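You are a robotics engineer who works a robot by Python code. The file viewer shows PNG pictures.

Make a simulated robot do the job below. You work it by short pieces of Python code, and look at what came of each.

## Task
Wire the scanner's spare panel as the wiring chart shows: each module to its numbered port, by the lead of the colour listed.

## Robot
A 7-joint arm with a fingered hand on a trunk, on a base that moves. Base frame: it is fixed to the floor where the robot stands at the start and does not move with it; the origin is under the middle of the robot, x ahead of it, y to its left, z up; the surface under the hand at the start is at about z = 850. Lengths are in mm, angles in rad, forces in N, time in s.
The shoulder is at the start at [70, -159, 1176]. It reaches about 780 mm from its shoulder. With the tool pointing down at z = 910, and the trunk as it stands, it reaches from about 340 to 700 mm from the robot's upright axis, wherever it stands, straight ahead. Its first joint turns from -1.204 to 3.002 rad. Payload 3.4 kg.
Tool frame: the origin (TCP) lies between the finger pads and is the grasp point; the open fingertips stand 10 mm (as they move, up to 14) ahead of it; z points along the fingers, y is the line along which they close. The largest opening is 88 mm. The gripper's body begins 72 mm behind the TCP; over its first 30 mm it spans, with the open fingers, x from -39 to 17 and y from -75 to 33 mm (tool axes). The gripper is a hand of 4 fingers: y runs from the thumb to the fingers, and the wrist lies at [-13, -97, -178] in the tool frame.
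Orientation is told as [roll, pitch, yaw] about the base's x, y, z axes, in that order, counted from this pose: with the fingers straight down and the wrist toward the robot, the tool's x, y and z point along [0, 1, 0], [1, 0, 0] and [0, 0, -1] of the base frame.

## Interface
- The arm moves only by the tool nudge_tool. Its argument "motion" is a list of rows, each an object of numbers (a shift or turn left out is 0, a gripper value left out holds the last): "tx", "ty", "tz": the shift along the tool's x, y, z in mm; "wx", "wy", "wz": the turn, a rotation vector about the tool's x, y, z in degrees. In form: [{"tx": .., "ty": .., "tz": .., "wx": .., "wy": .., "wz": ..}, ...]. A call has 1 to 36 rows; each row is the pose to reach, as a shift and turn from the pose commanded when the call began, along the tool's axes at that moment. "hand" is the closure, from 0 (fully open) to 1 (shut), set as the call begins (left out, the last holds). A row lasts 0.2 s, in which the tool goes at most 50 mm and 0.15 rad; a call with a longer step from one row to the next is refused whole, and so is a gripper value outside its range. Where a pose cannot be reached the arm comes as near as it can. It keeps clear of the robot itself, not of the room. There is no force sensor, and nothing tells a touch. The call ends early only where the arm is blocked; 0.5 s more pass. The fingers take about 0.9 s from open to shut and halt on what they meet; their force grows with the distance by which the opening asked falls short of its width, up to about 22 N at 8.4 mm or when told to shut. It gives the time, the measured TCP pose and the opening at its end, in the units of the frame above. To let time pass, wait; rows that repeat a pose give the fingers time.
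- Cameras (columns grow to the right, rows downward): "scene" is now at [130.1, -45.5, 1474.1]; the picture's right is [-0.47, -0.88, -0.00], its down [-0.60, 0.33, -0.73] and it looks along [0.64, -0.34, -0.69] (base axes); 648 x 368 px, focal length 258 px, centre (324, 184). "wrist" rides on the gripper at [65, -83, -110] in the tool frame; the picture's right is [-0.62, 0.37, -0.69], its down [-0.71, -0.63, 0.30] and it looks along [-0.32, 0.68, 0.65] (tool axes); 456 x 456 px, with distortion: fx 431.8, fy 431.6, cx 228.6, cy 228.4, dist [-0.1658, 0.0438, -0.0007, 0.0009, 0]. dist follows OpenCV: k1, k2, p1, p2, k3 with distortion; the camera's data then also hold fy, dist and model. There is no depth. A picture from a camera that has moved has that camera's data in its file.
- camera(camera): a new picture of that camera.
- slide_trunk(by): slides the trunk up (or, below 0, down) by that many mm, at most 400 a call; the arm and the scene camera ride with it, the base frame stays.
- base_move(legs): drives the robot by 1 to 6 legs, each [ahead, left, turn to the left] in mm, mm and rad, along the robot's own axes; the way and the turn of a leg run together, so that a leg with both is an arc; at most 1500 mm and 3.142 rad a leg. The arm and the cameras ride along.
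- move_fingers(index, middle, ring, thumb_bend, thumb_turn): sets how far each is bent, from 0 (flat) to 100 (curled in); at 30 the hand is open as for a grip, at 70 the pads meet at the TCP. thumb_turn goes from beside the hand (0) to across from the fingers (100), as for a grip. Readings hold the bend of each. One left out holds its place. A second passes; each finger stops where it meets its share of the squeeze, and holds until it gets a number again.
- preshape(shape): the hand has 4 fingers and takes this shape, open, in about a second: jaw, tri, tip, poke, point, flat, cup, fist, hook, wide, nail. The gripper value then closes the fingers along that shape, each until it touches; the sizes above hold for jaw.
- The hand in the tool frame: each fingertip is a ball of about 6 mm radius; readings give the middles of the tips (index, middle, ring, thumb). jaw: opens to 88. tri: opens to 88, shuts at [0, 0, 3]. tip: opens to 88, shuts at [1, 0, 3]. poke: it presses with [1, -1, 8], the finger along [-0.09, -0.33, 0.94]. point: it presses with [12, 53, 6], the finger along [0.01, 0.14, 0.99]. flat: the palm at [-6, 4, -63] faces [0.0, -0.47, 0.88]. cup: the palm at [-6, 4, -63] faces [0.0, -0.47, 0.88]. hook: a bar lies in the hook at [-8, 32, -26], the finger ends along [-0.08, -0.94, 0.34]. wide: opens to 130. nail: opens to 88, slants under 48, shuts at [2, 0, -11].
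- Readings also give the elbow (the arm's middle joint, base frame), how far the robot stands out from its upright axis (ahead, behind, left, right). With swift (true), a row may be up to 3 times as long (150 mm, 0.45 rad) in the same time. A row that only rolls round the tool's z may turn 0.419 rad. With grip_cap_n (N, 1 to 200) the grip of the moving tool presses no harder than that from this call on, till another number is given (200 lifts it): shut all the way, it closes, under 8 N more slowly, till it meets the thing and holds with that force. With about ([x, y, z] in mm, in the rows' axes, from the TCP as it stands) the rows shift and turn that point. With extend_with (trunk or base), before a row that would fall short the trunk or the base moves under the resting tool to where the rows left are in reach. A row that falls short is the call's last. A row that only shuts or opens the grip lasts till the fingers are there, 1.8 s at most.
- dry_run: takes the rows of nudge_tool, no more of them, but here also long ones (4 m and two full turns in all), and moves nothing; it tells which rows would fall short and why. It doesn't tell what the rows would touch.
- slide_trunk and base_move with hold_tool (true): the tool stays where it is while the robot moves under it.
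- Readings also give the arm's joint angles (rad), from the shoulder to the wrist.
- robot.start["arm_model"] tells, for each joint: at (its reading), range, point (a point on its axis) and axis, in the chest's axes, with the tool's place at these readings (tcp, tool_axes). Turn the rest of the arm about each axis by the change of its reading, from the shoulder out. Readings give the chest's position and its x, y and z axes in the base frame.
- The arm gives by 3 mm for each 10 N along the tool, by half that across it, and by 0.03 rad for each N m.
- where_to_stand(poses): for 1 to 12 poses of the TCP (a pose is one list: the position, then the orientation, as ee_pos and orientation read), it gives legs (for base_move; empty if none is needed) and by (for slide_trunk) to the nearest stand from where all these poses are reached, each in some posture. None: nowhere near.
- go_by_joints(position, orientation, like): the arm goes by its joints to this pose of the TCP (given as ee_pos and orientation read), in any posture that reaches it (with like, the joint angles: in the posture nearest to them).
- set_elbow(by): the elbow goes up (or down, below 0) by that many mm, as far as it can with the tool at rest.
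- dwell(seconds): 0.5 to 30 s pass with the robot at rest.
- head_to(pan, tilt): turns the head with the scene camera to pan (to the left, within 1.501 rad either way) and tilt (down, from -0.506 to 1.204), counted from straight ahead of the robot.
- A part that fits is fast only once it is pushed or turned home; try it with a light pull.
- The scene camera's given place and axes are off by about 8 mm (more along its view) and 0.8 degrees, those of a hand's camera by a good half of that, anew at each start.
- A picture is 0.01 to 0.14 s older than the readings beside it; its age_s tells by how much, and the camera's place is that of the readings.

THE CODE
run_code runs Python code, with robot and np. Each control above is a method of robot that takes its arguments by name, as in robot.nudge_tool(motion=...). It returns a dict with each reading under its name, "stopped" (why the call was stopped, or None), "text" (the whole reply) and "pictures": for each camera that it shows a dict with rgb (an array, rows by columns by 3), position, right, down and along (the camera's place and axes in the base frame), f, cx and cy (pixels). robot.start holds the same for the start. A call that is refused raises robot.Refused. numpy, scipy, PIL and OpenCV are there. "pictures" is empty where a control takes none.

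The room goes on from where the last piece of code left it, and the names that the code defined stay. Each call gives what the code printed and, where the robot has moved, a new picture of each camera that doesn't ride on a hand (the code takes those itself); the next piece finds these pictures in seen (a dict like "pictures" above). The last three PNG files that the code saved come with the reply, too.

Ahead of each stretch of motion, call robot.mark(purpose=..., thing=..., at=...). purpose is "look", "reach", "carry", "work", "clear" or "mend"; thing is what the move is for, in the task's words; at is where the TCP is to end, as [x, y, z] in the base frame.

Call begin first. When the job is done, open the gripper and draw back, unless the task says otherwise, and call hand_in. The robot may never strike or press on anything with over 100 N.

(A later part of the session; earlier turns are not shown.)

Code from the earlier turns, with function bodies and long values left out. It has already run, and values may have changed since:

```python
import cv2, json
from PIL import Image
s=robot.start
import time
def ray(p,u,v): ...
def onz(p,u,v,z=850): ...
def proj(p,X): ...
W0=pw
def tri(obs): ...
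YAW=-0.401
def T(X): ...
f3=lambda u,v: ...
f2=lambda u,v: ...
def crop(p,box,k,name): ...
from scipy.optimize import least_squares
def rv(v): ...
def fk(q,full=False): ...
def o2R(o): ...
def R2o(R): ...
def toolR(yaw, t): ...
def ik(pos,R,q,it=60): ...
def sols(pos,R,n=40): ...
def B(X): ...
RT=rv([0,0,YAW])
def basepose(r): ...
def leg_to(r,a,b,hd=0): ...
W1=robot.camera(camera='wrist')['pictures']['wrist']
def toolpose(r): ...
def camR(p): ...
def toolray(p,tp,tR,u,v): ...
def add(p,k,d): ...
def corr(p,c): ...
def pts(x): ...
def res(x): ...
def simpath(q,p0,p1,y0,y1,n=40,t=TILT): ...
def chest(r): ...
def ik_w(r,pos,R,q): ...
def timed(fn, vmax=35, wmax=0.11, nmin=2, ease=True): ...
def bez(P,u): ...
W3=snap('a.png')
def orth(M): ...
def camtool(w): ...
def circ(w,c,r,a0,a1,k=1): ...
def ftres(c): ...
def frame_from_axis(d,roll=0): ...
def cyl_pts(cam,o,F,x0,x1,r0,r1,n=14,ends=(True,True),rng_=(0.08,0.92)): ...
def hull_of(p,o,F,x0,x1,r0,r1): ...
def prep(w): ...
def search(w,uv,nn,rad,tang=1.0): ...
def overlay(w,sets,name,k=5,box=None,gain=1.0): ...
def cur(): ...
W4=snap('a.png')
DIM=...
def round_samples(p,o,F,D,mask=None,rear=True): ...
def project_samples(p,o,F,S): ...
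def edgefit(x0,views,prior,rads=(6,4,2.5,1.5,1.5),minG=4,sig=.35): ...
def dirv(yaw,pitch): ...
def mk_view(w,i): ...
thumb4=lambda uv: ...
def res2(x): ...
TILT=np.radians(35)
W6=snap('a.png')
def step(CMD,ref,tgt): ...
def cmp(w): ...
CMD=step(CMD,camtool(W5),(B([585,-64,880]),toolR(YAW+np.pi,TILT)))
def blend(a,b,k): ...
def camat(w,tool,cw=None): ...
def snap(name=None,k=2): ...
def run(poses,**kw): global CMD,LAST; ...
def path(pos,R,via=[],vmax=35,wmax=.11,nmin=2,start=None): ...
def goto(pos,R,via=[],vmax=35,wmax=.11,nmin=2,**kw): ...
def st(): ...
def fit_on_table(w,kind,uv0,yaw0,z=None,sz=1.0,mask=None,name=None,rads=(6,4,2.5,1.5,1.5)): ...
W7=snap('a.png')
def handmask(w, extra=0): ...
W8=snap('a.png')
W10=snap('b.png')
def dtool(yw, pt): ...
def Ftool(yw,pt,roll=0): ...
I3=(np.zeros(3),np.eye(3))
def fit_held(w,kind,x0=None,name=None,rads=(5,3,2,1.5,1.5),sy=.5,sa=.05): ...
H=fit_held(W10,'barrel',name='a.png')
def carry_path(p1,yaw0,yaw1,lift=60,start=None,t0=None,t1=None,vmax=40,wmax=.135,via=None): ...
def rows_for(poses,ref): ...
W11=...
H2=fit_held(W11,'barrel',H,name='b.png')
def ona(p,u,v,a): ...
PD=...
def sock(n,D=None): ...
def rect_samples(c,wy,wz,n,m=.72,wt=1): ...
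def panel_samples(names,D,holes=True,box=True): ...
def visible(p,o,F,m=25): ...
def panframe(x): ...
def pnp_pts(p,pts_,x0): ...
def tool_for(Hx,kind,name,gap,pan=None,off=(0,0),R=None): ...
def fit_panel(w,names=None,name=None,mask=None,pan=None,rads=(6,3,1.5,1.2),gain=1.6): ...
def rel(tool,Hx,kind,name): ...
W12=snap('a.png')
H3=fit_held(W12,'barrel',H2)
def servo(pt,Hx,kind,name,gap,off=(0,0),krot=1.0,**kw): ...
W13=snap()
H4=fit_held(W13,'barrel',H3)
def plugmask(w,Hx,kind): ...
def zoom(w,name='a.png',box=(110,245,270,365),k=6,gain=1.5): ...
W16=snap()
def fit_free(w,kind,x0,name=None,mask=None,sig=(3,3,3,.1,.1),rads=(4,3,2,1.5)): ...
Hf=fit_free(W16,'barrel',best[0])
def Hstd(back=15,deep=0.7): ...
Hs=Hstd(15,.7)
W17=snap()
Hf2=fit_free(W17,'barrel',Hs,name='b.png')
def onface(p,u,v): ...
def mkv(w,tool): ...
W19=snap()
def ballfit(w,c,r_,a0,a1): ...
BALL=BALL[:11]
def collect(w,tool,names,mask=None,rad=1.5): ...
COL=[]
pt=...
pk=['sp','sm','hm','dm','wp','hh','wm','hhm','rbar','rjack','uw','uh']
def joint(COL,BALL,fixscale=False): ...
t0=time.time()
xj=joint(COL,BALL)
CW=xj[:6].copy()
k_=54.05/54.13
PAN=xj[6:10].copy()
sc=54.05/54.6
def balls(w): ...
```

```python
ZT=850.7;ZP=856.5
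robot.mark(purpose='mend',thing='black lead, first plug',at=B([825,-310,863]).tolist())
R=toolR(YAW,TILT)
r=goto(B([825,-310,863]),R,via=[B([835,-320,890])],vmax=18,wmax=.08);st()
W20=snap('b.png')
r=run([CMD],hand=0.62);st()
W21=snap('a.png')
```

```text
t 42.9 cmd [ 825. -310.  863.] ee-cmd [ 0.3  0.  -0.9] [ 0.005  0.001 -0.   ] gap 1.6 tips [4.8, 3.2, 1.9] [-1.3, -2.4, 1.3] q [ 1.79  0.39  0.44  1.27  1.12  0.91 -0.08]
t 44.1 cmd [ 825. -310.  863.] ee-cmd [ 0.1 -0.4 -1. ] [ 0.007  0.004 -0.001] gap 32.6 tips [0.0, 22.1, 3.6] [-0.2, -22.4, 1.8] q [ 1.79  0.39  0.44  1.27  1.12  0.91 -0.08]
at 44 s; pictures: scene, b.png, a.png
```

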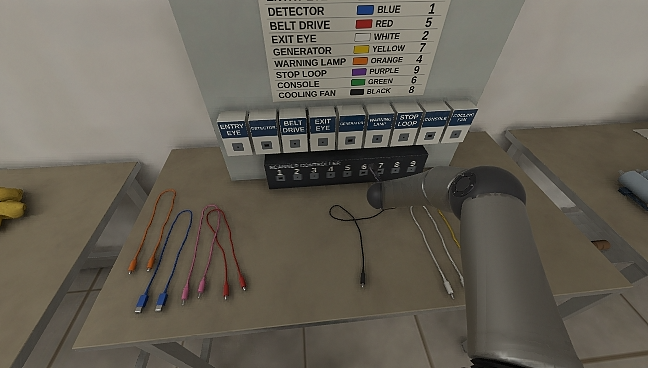

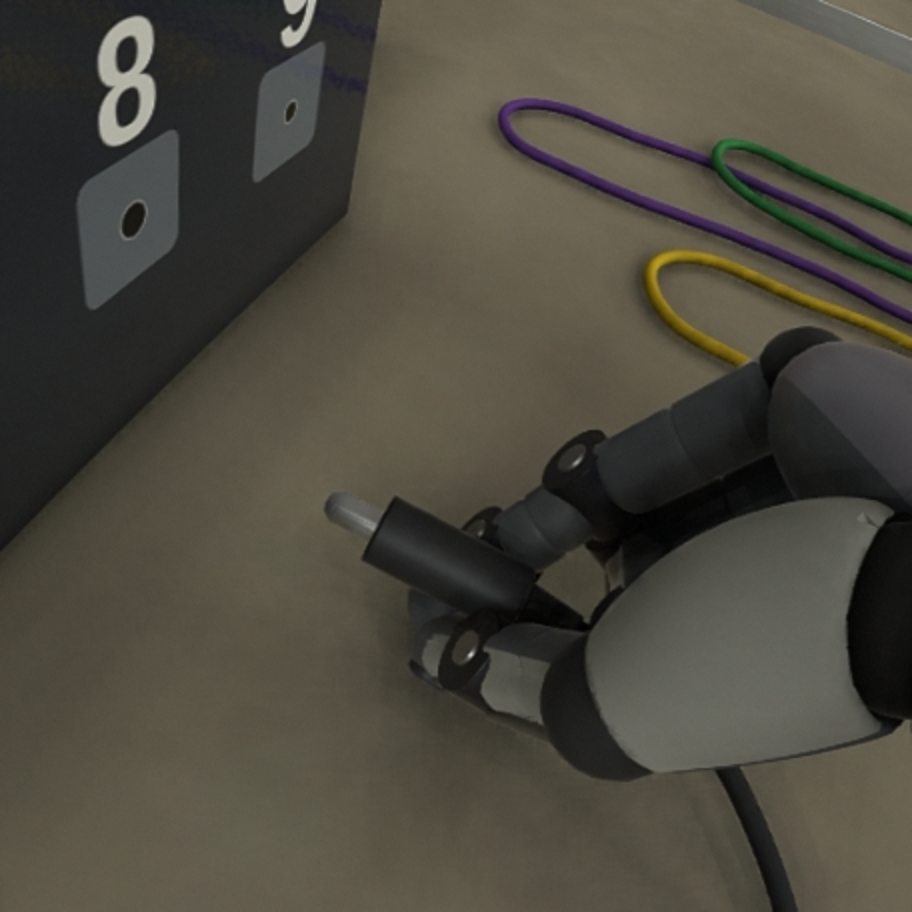

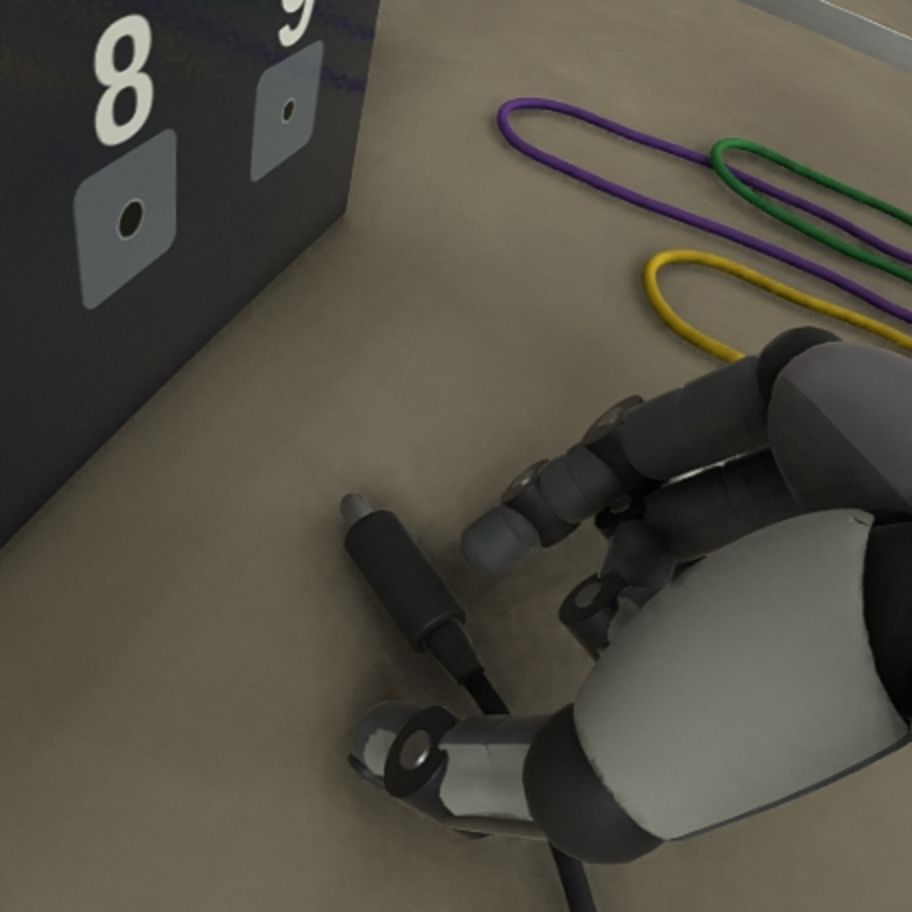

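```python
pt=fit_panel(W21,['p8','p9'],rads=(6,3,1.5,1.2))
p=camat(W21,pt);o,F=panframe(PAN)
def bottom_edge(w,pt,ys):
    p=camat(w,pt);S=[(np.array([0,y,0.]),np.array([0,1.,0]),True,1) for y in ys];uv,nn=project_samples(p,o,F,S);d,g=search(w,uv,nn,5)
    return np.array([onface(p,*(uv[i]+nn[i]*d[i]))[2] for i in range(len(ys))]).round(1),g.round()
print(bottom_edge(W21,pt,np.linspace(-150,-250,12)))
pt11=fit_panel(W11,['p8','p9'],rads=(6,3,1.5,1.2));print(bottom_edge(W11,pt11,np.linspace(-160,-250,12)))
W21['tool0']=W21['tool'];W21['tool']=pt
x=fit_on_table(W21,'barrel',f2(366,527),-.7,z=857,sz=4,mask=handmask(W21),name='a.png');print(PAN)
```

```text
panel ['p8', 'p9'] tool corr [-0.15  0.13 -0.87] [ 0.002 -0.001 -0.001] sd [0.22 0.23 0.23] n 84 med 0.07
(array([2.4, 2.3, 2.4, 2.3, 2.3, 2.4, 2.4, 2.3, 2.5, 2.5, 2.3, 2.4]), array([27., 28., 29., 28., 27., 25., 23., 21., 19., 21., 20., 19.]))
panel ['p8', 'p9'] tool corr [ 0.15 -0.1  -0.35] [-0.001 -0.002 -0.   ] sd [0.28 0.23 0.37] n 76 med 0.08
(array([2.3, 2.4, 2.4, 2.5, 2.4, 2.4, 2.3, 2.5, 2.4, 2.3, 2.5, 2.3]), array([23., 27., 26., 24., 23., 25., 25., 21., 19., 21., 21., 24.]))
plug [ 849.343 -326.529  854.761   -0.586   -0.008] n 69 med 0.13
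[ 905.663 -167.749  851.432    0.   ]
at 44 s; pictures: a.png
```

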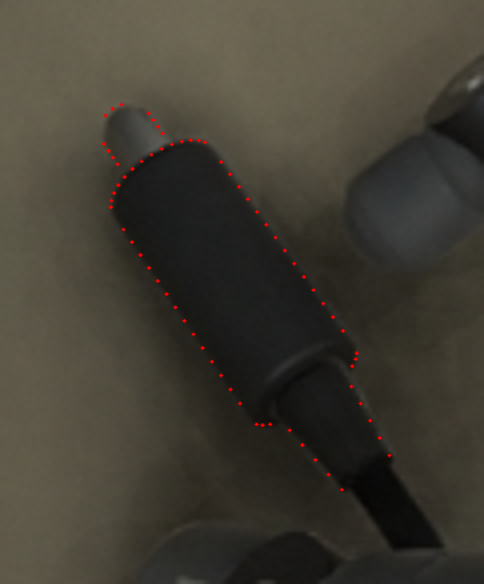

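```python
W21['tool']=W21['tool0']
x=fit_on_table(W21,'barrel',f2(366,527),-.6,z=856.7,sz=.2,mask=handmask(W21))
GP=np.array([0.2,-0.7,3.0])
d=dirv(YAW+x[3],0);G=B(x[:3])-d*16;G[2]=856.6;R=toolR(YAW+x[3],TILT);tg=G-R@GP
r=goto(tg,R,via=[tg+[0,0,5]],vmax=6,wmax=.12);st()
W22=snap();x2=fit_on_table(W22,'barrel',proj(camat(W22,W22['tool']),B(x[:3]))[0],x[3],z=856.7,sz=3,mask=handmask(W22))
print('thumb ball',ballfit(W22,(198,370),22,200,300)[:2],'index',ballfit(W22,(244,272),15,60,200)[:2])
r=run([CMD]*6,hand=1.0,grip_cap_n=9);st()
W23=snap();H=fit_free(W23,'barrel',Hstd(16,0),name='b.png');F_=Ftool(*H[3:]);print([(F_.T@(b-H[:3])).round(1) for b in balls(W23)])
zoom(W22,'a.png',box=(120,240,300,400),k=5)
```

```text
plug [ 849.352 -326.03   856.488   -0.585   -0.006] n 69 med 0.13
t 46.1 cmd [ 834.1 -316.7  858.9] ee-cmd [-0.3  0.7  1.7] [ 0.004  0.002 -0.004] gap 33.4 tips [0.0, 22.1, 3.6] [-0.2, -22.4, 1.8] q [ 1.42  0.11  0.63  0.4   1.57  1.33 -0.3 ]
plug [ 848.611 -326.176  856.177   -0.581   -0.008] n 72 med 0.25
thumb ball (array([196.93, 371.2 ]), np.float64(22.990691250059392)) index (array([243.34, 273.19]), np.float64(14.061356696355936))
t 47.9 cmd [ 834.1 -316.7  858.9] ee-cmd [-0.4  0.7  1.4] [ 0.004  0.002 -0.003] gap 7.5 tips [1.1, 7.0, 3.3] [1.4, -12.3, 1.7] q [ 1.43  0.11  0.63  0.41  1.57  1.32 -0.3 ]
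free [12.98 -1.33 12.52] [ 3.4 -1.4] [0.96 1.46 2.16] 23 0.15
[array([-14.5,  -9.2,   1.1]), array([-16.3,  10. ,   2.6])]
at 48 s; pictures: scene, b.png, a.png
```

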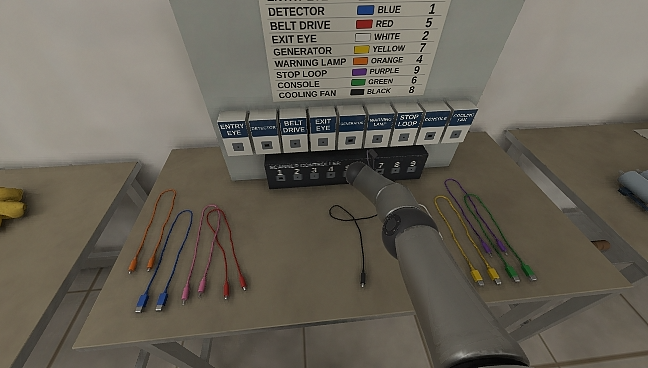

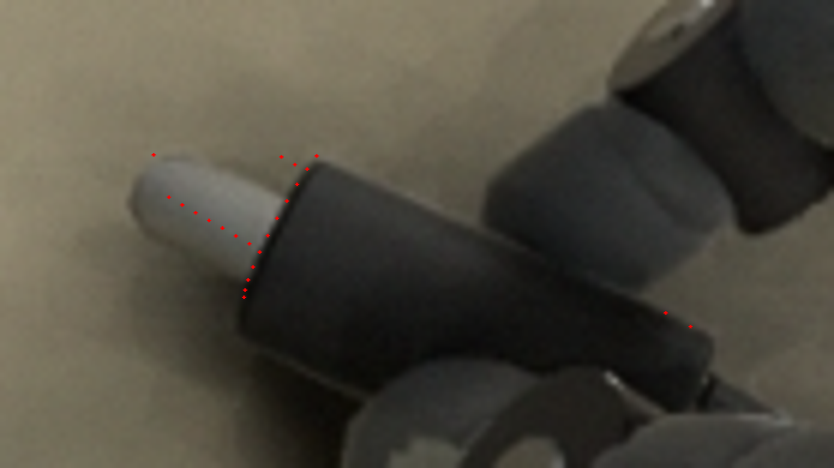

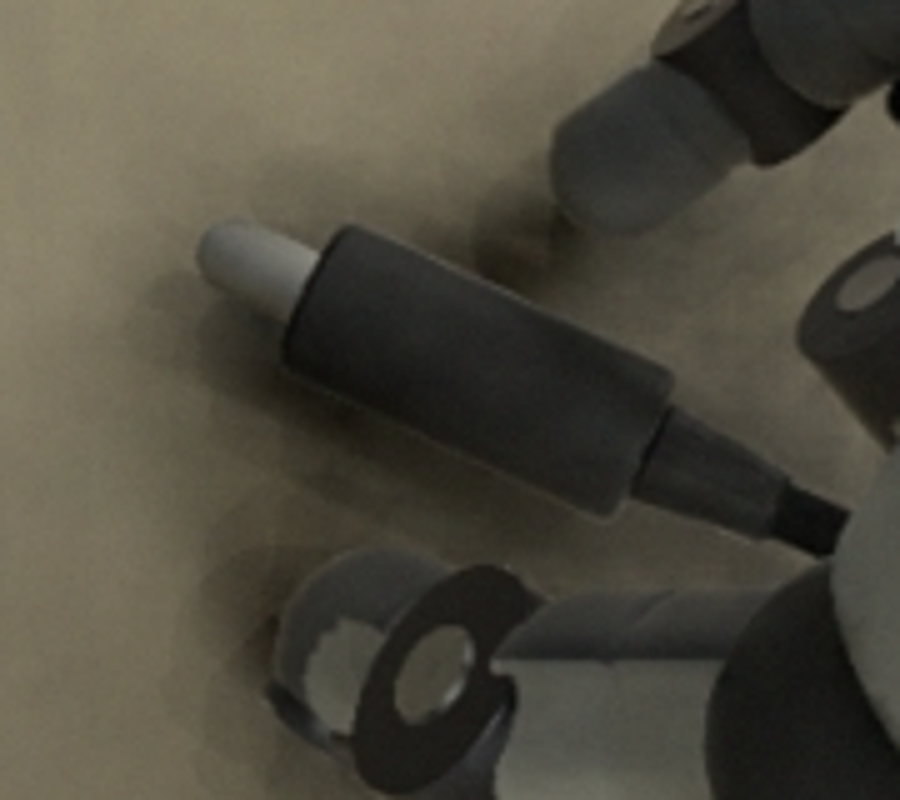

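```python
def gradimg(w):
    if 'gx' not in w:
        g=cv2.GaussianBlur(w['rgb'].astype(np.float32),(0,0),.9)
        w['gx']=cv2.Sobel(g,cv2.CV_32F,1,0,ksize=3)/8;w['gy']=cv2.Sobel(g,cv2.CV_32F,0,1,ksize=3)/8
    return w['gx'],w['gy']
def score(w,uv,nn):
    gx,gy=gradimg(w);m=uv.astype(np.float32)
    a=cv2.remap(gx,m[...,0],m[...,1],cv2.INTER_LINEAR);b=cv2.remap(gy,m[...,0],m[...,1],cv2.INTER_LINEAR)
    g=np.linalg.norm(a*nn[...,0:1]+b*nn[...,1:2],axis=-1);return np.minimum(g,12).mean(-1)
def coarse(w,p,o,F,S,mask=None,R_=14,angs=np.arange(-12,13,2)):
    uv,nn=project_samples(p,o,F,S);ok=np.array([q_[2] for q_ in S])
    if mask is not None:ok&=mask(uv)
    uv,nn=uv[ok],nn[ok];c=proj(p,o)[0];sh=np.array([(i,j) for i in range(-R_,R_+1) for j in range(-R_,R_+1)]);best=(-1,)
    for a in np.radians(angs):
        M=np.array([[np.cos(a),-np.sin(a)],[np.sin(a),np.cos(a)]]);sc=score(w,((uv-c)@M.T+c)[None]+sh[:,None],(nn@M.T)[None]);i=sc.argmax()
        if sc[i]>best[0]:best=(sc[i],sh[i],a)
    _,dxy,a=best;dist=(o-p['position'])@p['along'];oo,dd=ray(p,*(c+dxy));o2=oo+dd*dist/(dd@p['along'])
    return o2,rv(dd*a)@F
def samples(kind,p,o,F): return round_samples(p,o,F,DIM[kind])
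def fit_held(w,kind,x0=None,name=None,sy=.8,sa=.04,co=True,yoff=0.0,gain=1.3):
    p=camat(w,I3);ft=np.array(w['r']['fingertips']);mid=(ft[0]+ft[3])/2+[0,yoff,0];mk=handmask(w,-1.0)
    if x0 is None:x0=np.r_[mid+Ftool(0,TILT)@[16,0,-1.5],0,TILT]
    xa=x0.copy()
    if co:
        F=Ftool(*x0[3:]);o2,F2=coarse(w,p,x0[:3],F,samples(kind,p,x0[:3],F),mk,R_=10,angs=np.arange(-8,9,2));d=F2[:,0]
        xa[:5]=np.r_[o2,np.arcsin(d[1]),np.arctan2(d[2],d[0])]
    def fn(x):
        F=Ftool(*x[3:]);return p,x[:3],F,samples(kind,p,x[:3],F)
    def prior(x):
        F=Ftool(*x[3:]);e=F.T@(mid-x[:3]);return np.r_[(e[0]+15)/5,e[1]/sy,(e[2]-1.5)/2.5,(x[3]-x0[3])/sa,(x[4]-x0[4])/(2*sa),(x[5:]-x0[5:])/.1]
    x,sd,info=edgefit(xa,[(w,fn,mk)],prior,rads=(2.5,2,1.5,1.5))
    F=Ftool(*x[3:])
    print('held',x[:3].round(2),'yaw,pitch(,roll) deg',np.degrees([x[3],x[4]-TILT,*x[5:]]).round(1),'sd',sd[:3].round(2),'idx',(F.T@(ft[0]-x[:3])).round(1),'th',(F.T@(ft[3]-x[:3])).round(1),'n',info[0]['n'],'med',round(info[0]['med'],2))
    if name:overlay(w,[(info[0]['uv'],(255,0,0))],name,5,gain=gain)
    return x
H=fit_held(W23,'barrel',name='a.png')
Hq=fit_held(W23,'barrel',sy=10)
for w in (W10,W12):fit_held(w,'barrel');fit_held(w,'barrel',sy=10)
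```

```text
held [11.78 -2.43 14.14] yaw,pitch(,roll) deg [1. 4.] sd [0.31 0.38 0.5 ] idx [-15.   -9.7   1.7] th [-16.1   9.6   3.1] n 41 med 0.15
held [12.51 -3.42 12.88] yaw,pitch(,roll) deg [0.1 2.5] sd [0.39 0.49 0.65] idx [-14.9 -10.4   0.7] th [-15.6   8.9   2.1] n 43 med 0.18
held [11.48 -2.06 12.99] yaw,pitch(,roll) deg [-1.7 -0.6] sd [0.28 0.33 0.44] idx [-14.3  -9.3   2.1] th [-13.9   9.6   3.1] n 40 med 0.09
held [11.4  -1.96 13.13] yaw,pitch(,roll) deg [-1.5 -0.3] sd [0.28 0.34 0.46] idx [-14.3  -9.3   2.2] th [-13.9   9.7   3.2] n 40 med 0.1
held [11.24 -2.18 13.62] yaw,pitch(,roll) deg [-1.4 -0.8] sd [0.35 0.47 0.68] idx [-14.2 -10.    1.7] th [-14.8   8.7   3.5] n 41 med 0.13
held [11.4  -2.43 13.25] yaw,pitch(,roll) deg [-1.3 -0.7] sd [0.41 0.57 0.84] idx [-14.1 -10.3   1.3] th [-14.7   8.4   3.1] n 41 med 0.12
at 48 s; pictures: a.png
```

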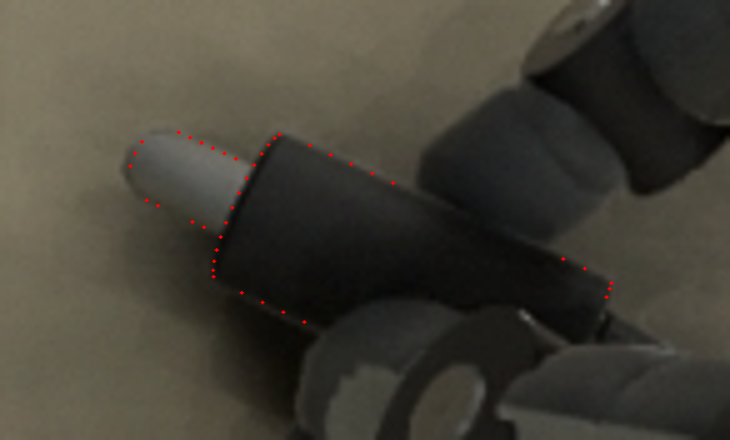

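```python
def shift(wa,wb,box):
    a=cv2.cvtColor(wa['rgb'],cv2.COLOR_RGB2GRAY).astype(np.float32);b=cv2.cvtColor(wb['rgb'],cv2.COLOR_RGB2GRAY).astype(np.float32)
    a=cv2.resize(a,None,fx=4,fy=4,interpolation=cv2.INTER_CUBIC);b=cv2.resize(b,None,fx=4,fy=4,interpolation=cv2.INTER_CUBIC)
    x0,y0,x1,y1=[4*v for v in box];m=cv2.matchTemplate(b[y0-40:y1+40,x0-40:x1+40],a[y0:y1,x0:x1],cv2.TM_CCOEFF_NORMED);_,v,_,l=cv2.minMaxLoc(m);return (np.array(l)-40)/4,round(v,2)
print('thumb',shift(W21,W22,(178,355,225,395)),'index',shift(W21,W22,(228,235,280,285)))
print('W16->W8 thumb',shift(W16,W8,(178,355,225,395)),'index',shift(W16,W8,(228,235,280,285)))
ims=[np.clip(w['rgb']*g,0,255).astype(np.uint8)[230:410,160:300] for w,g in ((W21,1.8),(W22,1.8),(W23,1.8))]
Image.fromarray(np.hstack(ims)).resize((1680,720),Image.BICUBIC).save('a.png')
```

```text
thumb (array([-0.75, -0.5 ]), 0.89) index (array([0.5, 0. ]), 0.89)
W16->W8 thumb (array([-0.5, -3. ]), 0.5) index (array([-0.5 ,  0.75]), 0.76)
at 48 s; pictures: a.png
```

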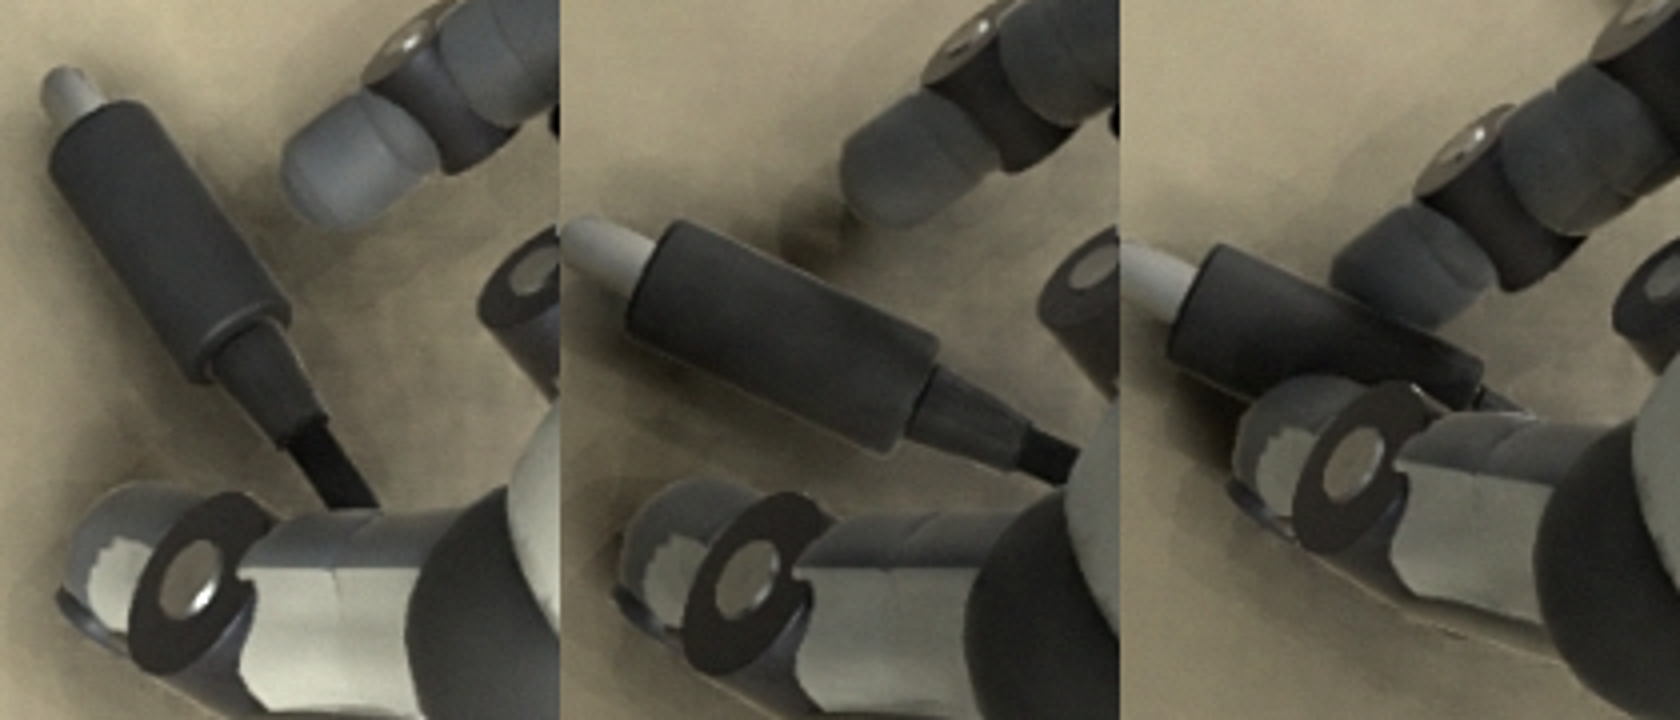

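```python
d=CMD[1]@dtool(0,TILT);R=rv(d*0.05)@CMD[1];G=CMD[0]+CMD[1]@GP+[0,0,-2.5]
r=goto(G-R@GP,R,vmax=2,nmin=3);st()
W24=snap();H=fit_held(W24,'barrel',name='a.png');Hq=fit_held(W24,'barrel',sy=10)
print('thumb',shift(W23,W24,(190,325,235,365)),'index',shift(W23,W24,(215,262,265,305)),'plug',shift(W23,W24,(152,285,195,325)))
```

```text
t 49.0 cmd [ 834.  -316.8  856.4] ee-cmd [-0.  -0.1  4.2] [-0.005  0.003 -0.003] gap 5.6 tips [0.1, 6.9, 3.8] [1.4, -12.3, 1.7] q [ 1.47  0.16  0.63  0.52  1.56  1.3  -0.23]
held [12.35 -3.63 13.64] yaw,pitch(,roll) deg [-1.2  1.3] sd [0.26 0.31 0.42] idx [-15.9 -10.2   0.7] th [-15.7   9.    3.1] n 43 med 0.12
held [12.44 -3.73 13.5 ] yaw,pitch(,roll) deg [-1.2  1.2] sd [0.26 0.32 0.43] idx [-15.9 -10.3   0.5] th [-15.7   8.9   3. ] n 43 med 0.1
thumb (array([0., 0.]), 0.93) index (array([-1.25,  1.75]), 0.99) plug (array([-0.75,  1.  ]), 0.99)
at 49 s; pictures: scene, a.png
```

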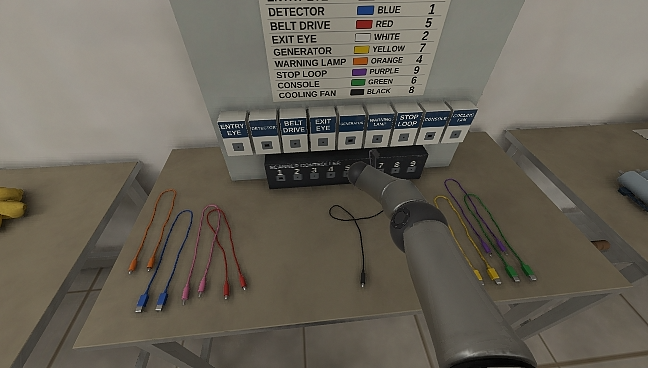

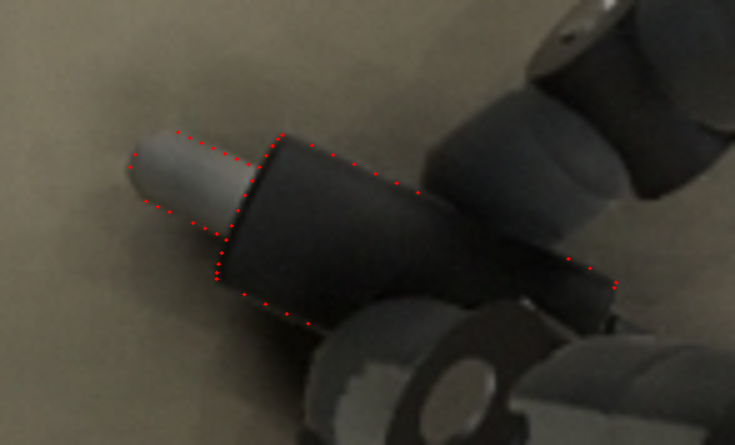

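```python
robot.mark(purpose='carry',thing='black lead, first plug to port 8',at=B([878,-331,906]).tolist())
p1,R1=tool_for(H,'barrel','p8',5)
r=goto(p1,R1,via=[CMD[0]+[0,0,45],p1-panframe(PAN)[1][:,0]*25],vmax=20,wmax=.12);st()
W25=snap();H=fit_held(W25,'barrel',H,name='b.png')
pt=fit_panel(W25,mask=plugmask(W25,H,'barrel'),rads=(5,3,1.5,1.2));e=rel(pt,H,'barrel','p8');zoom(W25)
```

```text
t 50.9 cmd [ 873.5 -333.2  904.8] ee-cmd [0.3 0.5 1. ] [-0.001  0.007  0.   ] gap 6.1 tips [0.6, 6.9, 4.1] [-0.4, -12.6, 2.1] q [ 1.76  0.38  0.52  1.    1.27  0.89 -0.36]
held [12.75 -3.45 12.82] yaw,pitch(,roll) deg [-1.5  0. ] sd [0.23 0.26 0.36] idx [-15.2 -10.    0.2] th [-16.7   9.6   1.2] n 46 med 0.12
panel ['p7', 'p8', 'p9'] tool corr [0.25 0.53 0.14] [-0.     0.002 -0.002] sd [0.07 0.1  0.24] n 116 med 0.07
tip rel socket (in,left,up) [-4.83  0.57  1.51] axis left,up deg [0.2 1. ] roll -0.1
at 51 s; pictures: scene, b.png, a.png
```

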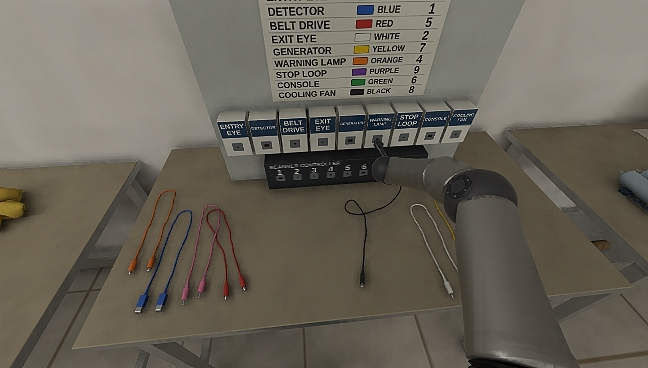

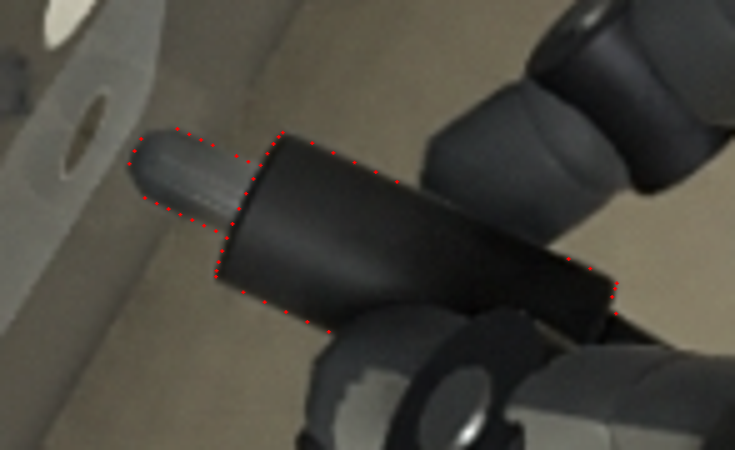

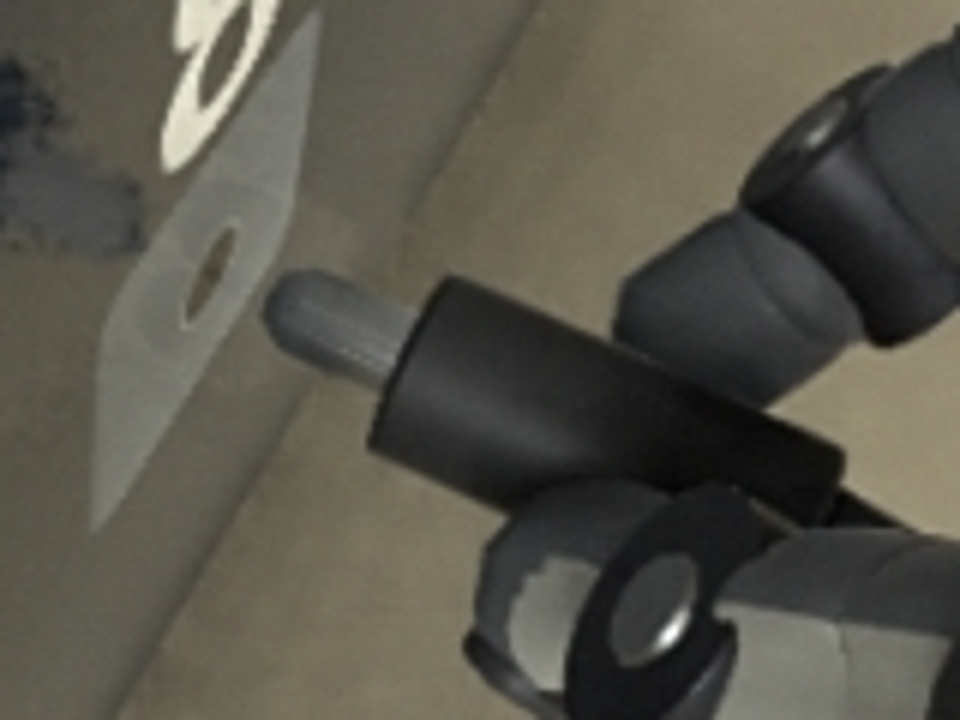

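```python
robot.mark(purpose='work',thing='black plug into port 8',at=B([888,-333,904]).tolist())
r=servo(pt,H,'barrel','p8',1.0,krot=.7,vmax=3,nmin=3,grip_cap_n=20);st()
W26=snap();H=fit_held(W26,'barrel',H,name='b.png')
pt=fit_panel(W26,mask=plugmask(W26,H,'barrel'),rads=(3,2,1.5,1.2));e=rel(pt,H,'barrel','p8');zoom(W26)
```

```text
t 52.1 cmd [ 877.4 -333.6  903.6] ee-cmd [0.4 1.4 0.7] [0.003 0.004 0.001] gap 5.8 tips [1.0, 6.0, 4.1] [-0.4, -12.6, 2.1] q [ 1.74  0.37  0.53  0.95  1.3   0.89 -0.4 ]
held [12.57 -3.9  12.83] yaw,pitch(,roll) deg [-1.2  1.1] sd [0.22 0.25 0.34] idx [-14.7  -9.6   0.2] th [-16.6   9.    1. ] n 47 med 0.09
panel ['p7', 'p8', 'p9'] tool corr [ 0.4  -0.01  0.2 ] [-0.    -0.     0.001] sd [0.06 0.11 0.27] n 106 med 0.07
tip rel socket (in,left,up) [-0.94  0.29 -0.25] axis left,up deg [-0.1 -0.6] roll 0.1
at 52 s; pictures: scene, b.png, a.png
```

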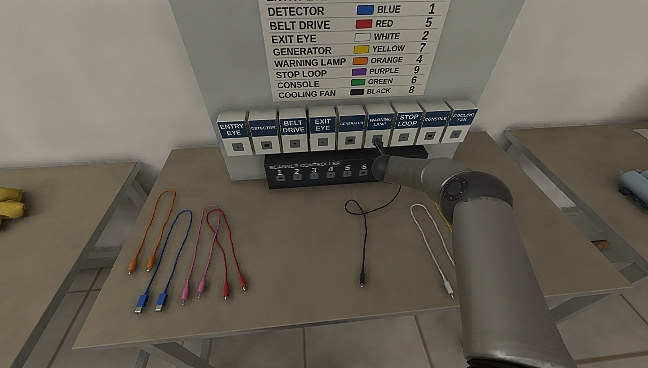

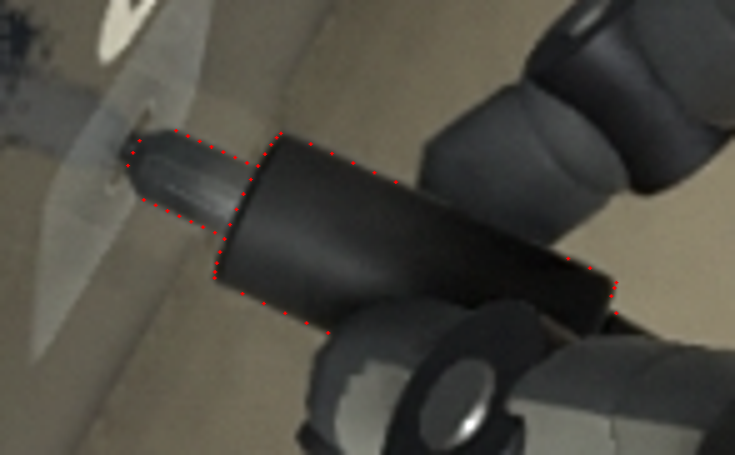

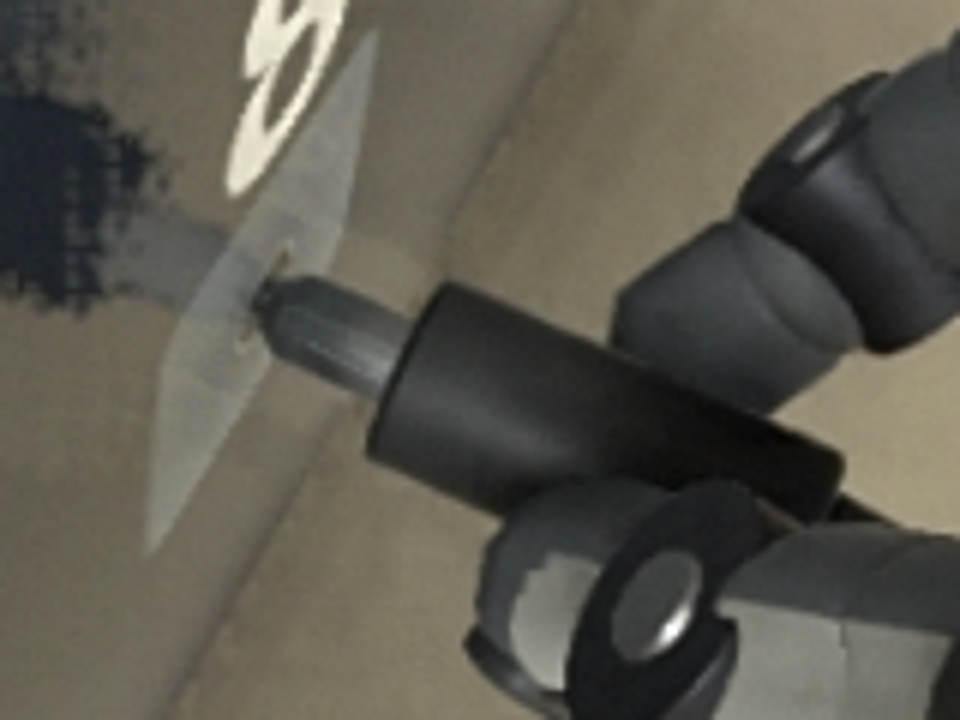

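```python
def push(ds,lat=(0,0),**kw):
    Fp=panframe(PAN)[1];c0=CMD[0]+Fp@[0,lat[0],lat[1]]
    return run([(c0+Fp[:,0]*d_,CMD[1]) for d_ in ds],**kw)
def look(kind,sk,Hx,nm='a.png',co=True):
    w=snap();Hn=fit_held(w,kind,Hx,co=co);pt=fit_panel(w,mask=plugmask(w,Hn,kind),rads=(3,2,1.5,1.2));e=rel(pt,Hn,kind,sk)
    if nm:zoom(w,nm,k=5)
    return Hn,pt,e
push([1.3,2.7,4],lat=(-.15,.1));st()
H,pt,e=look('barrel','p8',H)
```

```text
t 53.3 cmd [ 881.4 -333.8  903.7] ee-cmd [-1.1 -0.2  1. ] [0.001 0.004 0.001] gap 5.5 tips [2.8, 6.4, 4.0] [0.0, -11.2, 1.6] q [ 1.72  0.36  0.53  0.92  1.31  0.88 -0.43]
held [12.55 -4.04 13.17] yaw,pitch(,roll) deg [-5.  0.] sd [0.25 0.29 0.39] idx [-14.1  -9.2   1.9] th [-16.2   8.6   2.3] n 42 med 0.1
panel ['p7', 'p8', 'p9'] tool corr [-0.51 -0.6  -0.36] [-0.  0.  0.] sd [0.07 0.15 0.33] n 97 med 0.07
tip rel socket (in,left,up) [ 1.76 -0.35 -0.72] axis left,up deg [3.7 0.5] roll -0.0
at 54 s; pictures: scene, a.png
```

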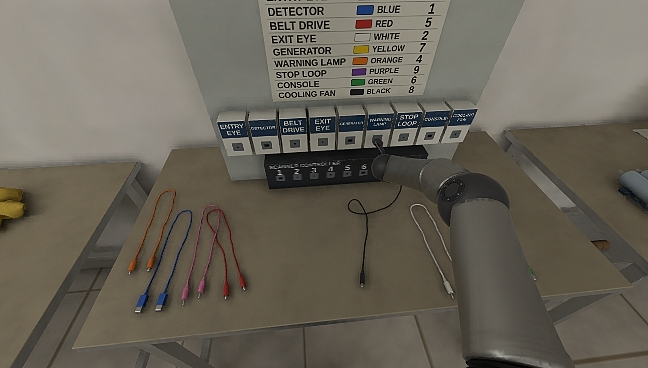

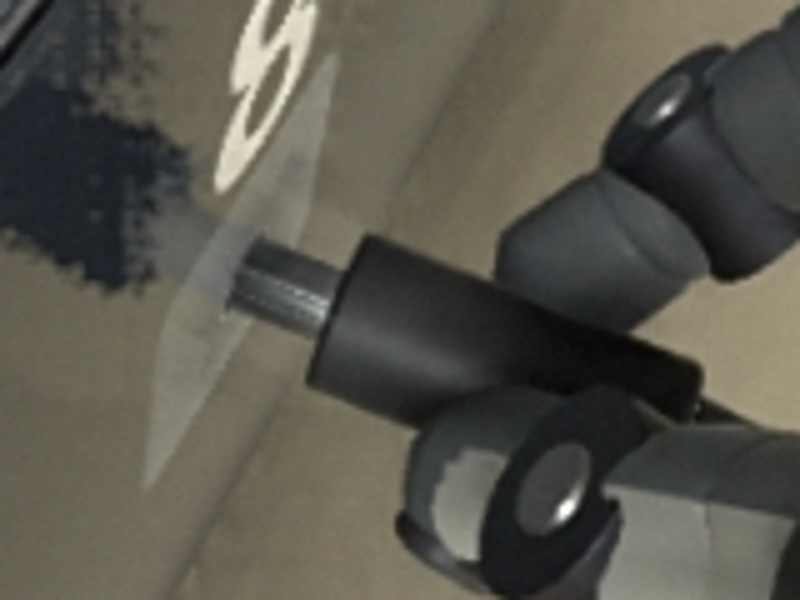

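```python
push([1.5,3,4.5],lat=(1.0,0));st()
H,pt,e=look('barrel','p8',H)
```

```text
t 54.6 cmd [ 885.9 -332.8  903.7] ee-cmd [-2.  -1.3  0.7] [-0.     0.004  0.   ] gap 4.4 tips [1.6, 5.7, 2.9] [0.0, -10.9, 1.3] q [ 1.7   0.35  0.55  0.88  1.32  0.88 -0.45]
held [10.98 -3.42 12.95] yaw,pitch(,roll) deg [-3.3  0. ] sd [0.33 0.42 0.6 ] idx [-14.   -8.3   2.8] th [-15.2   8.4   3.2] n 40 med 0.11
panel ['p7', 'p8', 'p9'] tool corr [0.28 1.1  0.71] [0.    0.001 0.   ] sd [0.14 0.49 0.75] n 28 med 0.38
tip rel socket (in,left,up) [ 5.25  1.03 -0.51] axis left,up deg [2.  0.5] roll -0.0
at 55 s; pictures: scene, a.png
```

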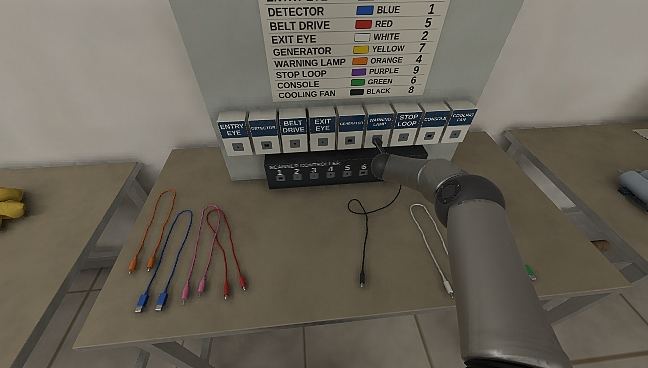

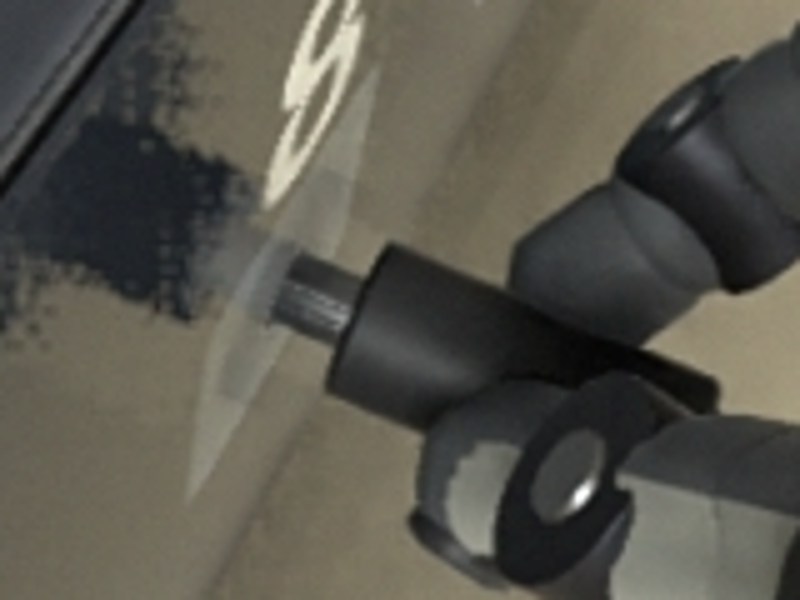

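```python
Fp=panframe(PAN)[1];c0=CMD[0].copy()
run([(c0+Fp@[a_,.3,-z_],CMD[1]) for a_,z_ in [(2,1),(4.5,1.5),(7,1.5)]]);st()
w=snap();H=fit_held(w,'barrel',H);zoom(w,k=5)
```

```text
t 55.8 cmd [ 892.9 -332.5  902.2] ee-cmd [-5.2 -0.9 -0.1] [ 0.003  0.004 -0.001] gap 4.4 tips [1.6, 5.7, 2.9] [-1.8, -10.0, 2.0] q [ 1.67  0.34  0.56  0.82  1.35  0.88 -0.49]
held [ 9.71 -3.55 11.53] yaw,pitch(,roll) deg [-5.6 -3.9] sd [0.38 0.47 0.67] idx [-12.2  -8.1   3.2] th [-14.1   7.9   2.2] n 40 med 0.1
at 56 s; pictures: scene, a.png
```

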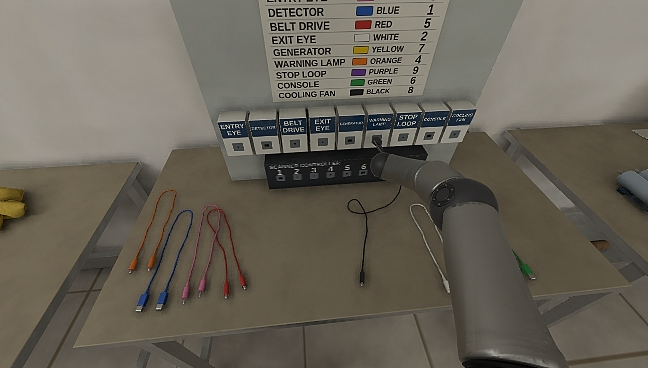

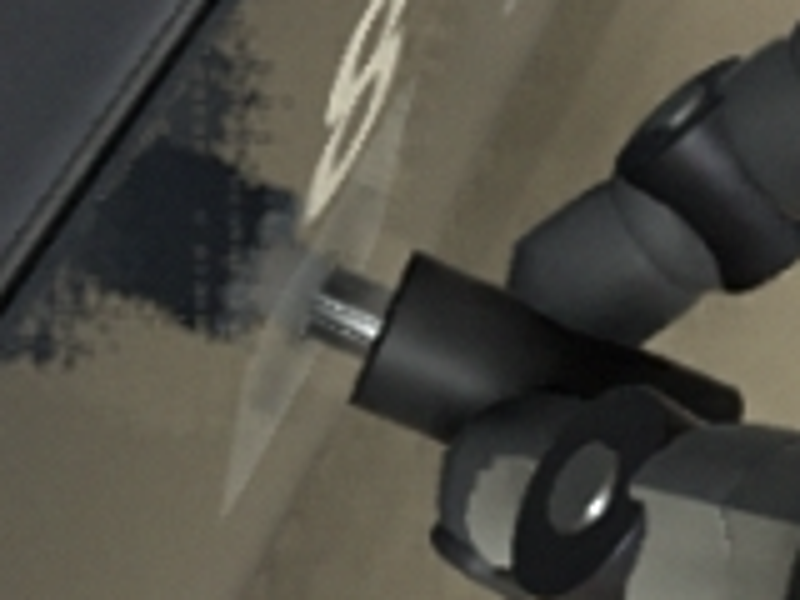

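```python
c0=CMD[0].copy()
run([(c0+Fp@[a_,y_,z_],CMD[1]) for a_,y_,z_ in [(-1,.7,.9),(-1,1.4,1.8)]]);st()
w=snap();H=fit_held(w,'barrel',H);zoom(w,k=5)
```

```text
t 56.8 cmd [ 891.9 -331.1  904. ] ee-cmd [-2.4 -0.2  1.1] [ 0.001  0.002 -0.002] gap 4.4 tips [1.6, 5.7, 2.9] [0.4, -11.1, 2.0] q [ 1.67  0.33  0.56  0.82  1.35  0.89 -0.49]
held [ 9.47 -4.93 13.4 ] yaw,pitch(,roll) deg [-5.2  5.1] sd [0.32 0.35 0.45] idx [-13.7  -9.4   3. ] th [-13.7   7.4   2.9] n 29 med 0.26
at 57 s; pictures: scene, a.png
```

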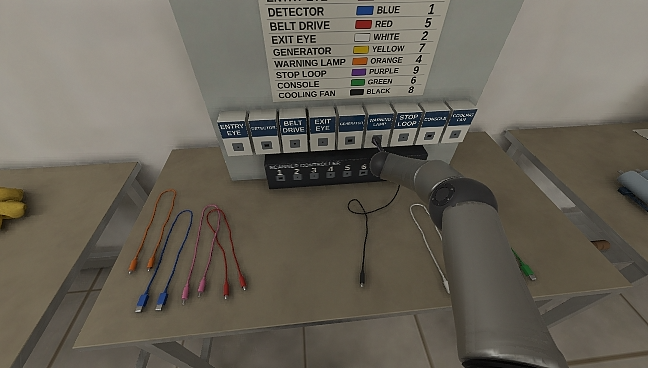

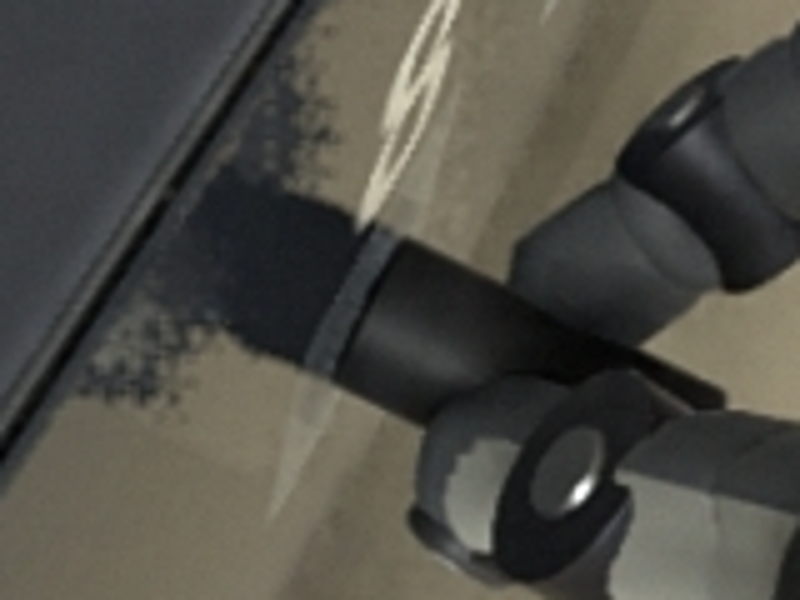

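```python
push([1.5,-1.5,-4.8]);st()
w=snap();H=fit_held(w,'barrel',H);zoom(w,k=5)
```

```text
t 57.8 cmd [ 887.1 -331.1  904. ] ee-cmd [ 1.2 -0.4  1.1] [-0.001  0.001  0.   ] gap 4.4 tips [1.6, 5.7, 2.9] [1.4, -10.3, 1.1] q [ 1.69  0.34  0.55  0.86  1.33  0.89 -0.46]
held [12.26 -2.85 12.66] yaw,pitch(,roll) deg [ 0.7 -0.4] sd [0.36 0.48 0.7 ] idx [-14.2  -8.7   2. ] th [-15.6   7.3   3.3] n 23 med 0.11
at 58 s; pictures: scene, a.png
```

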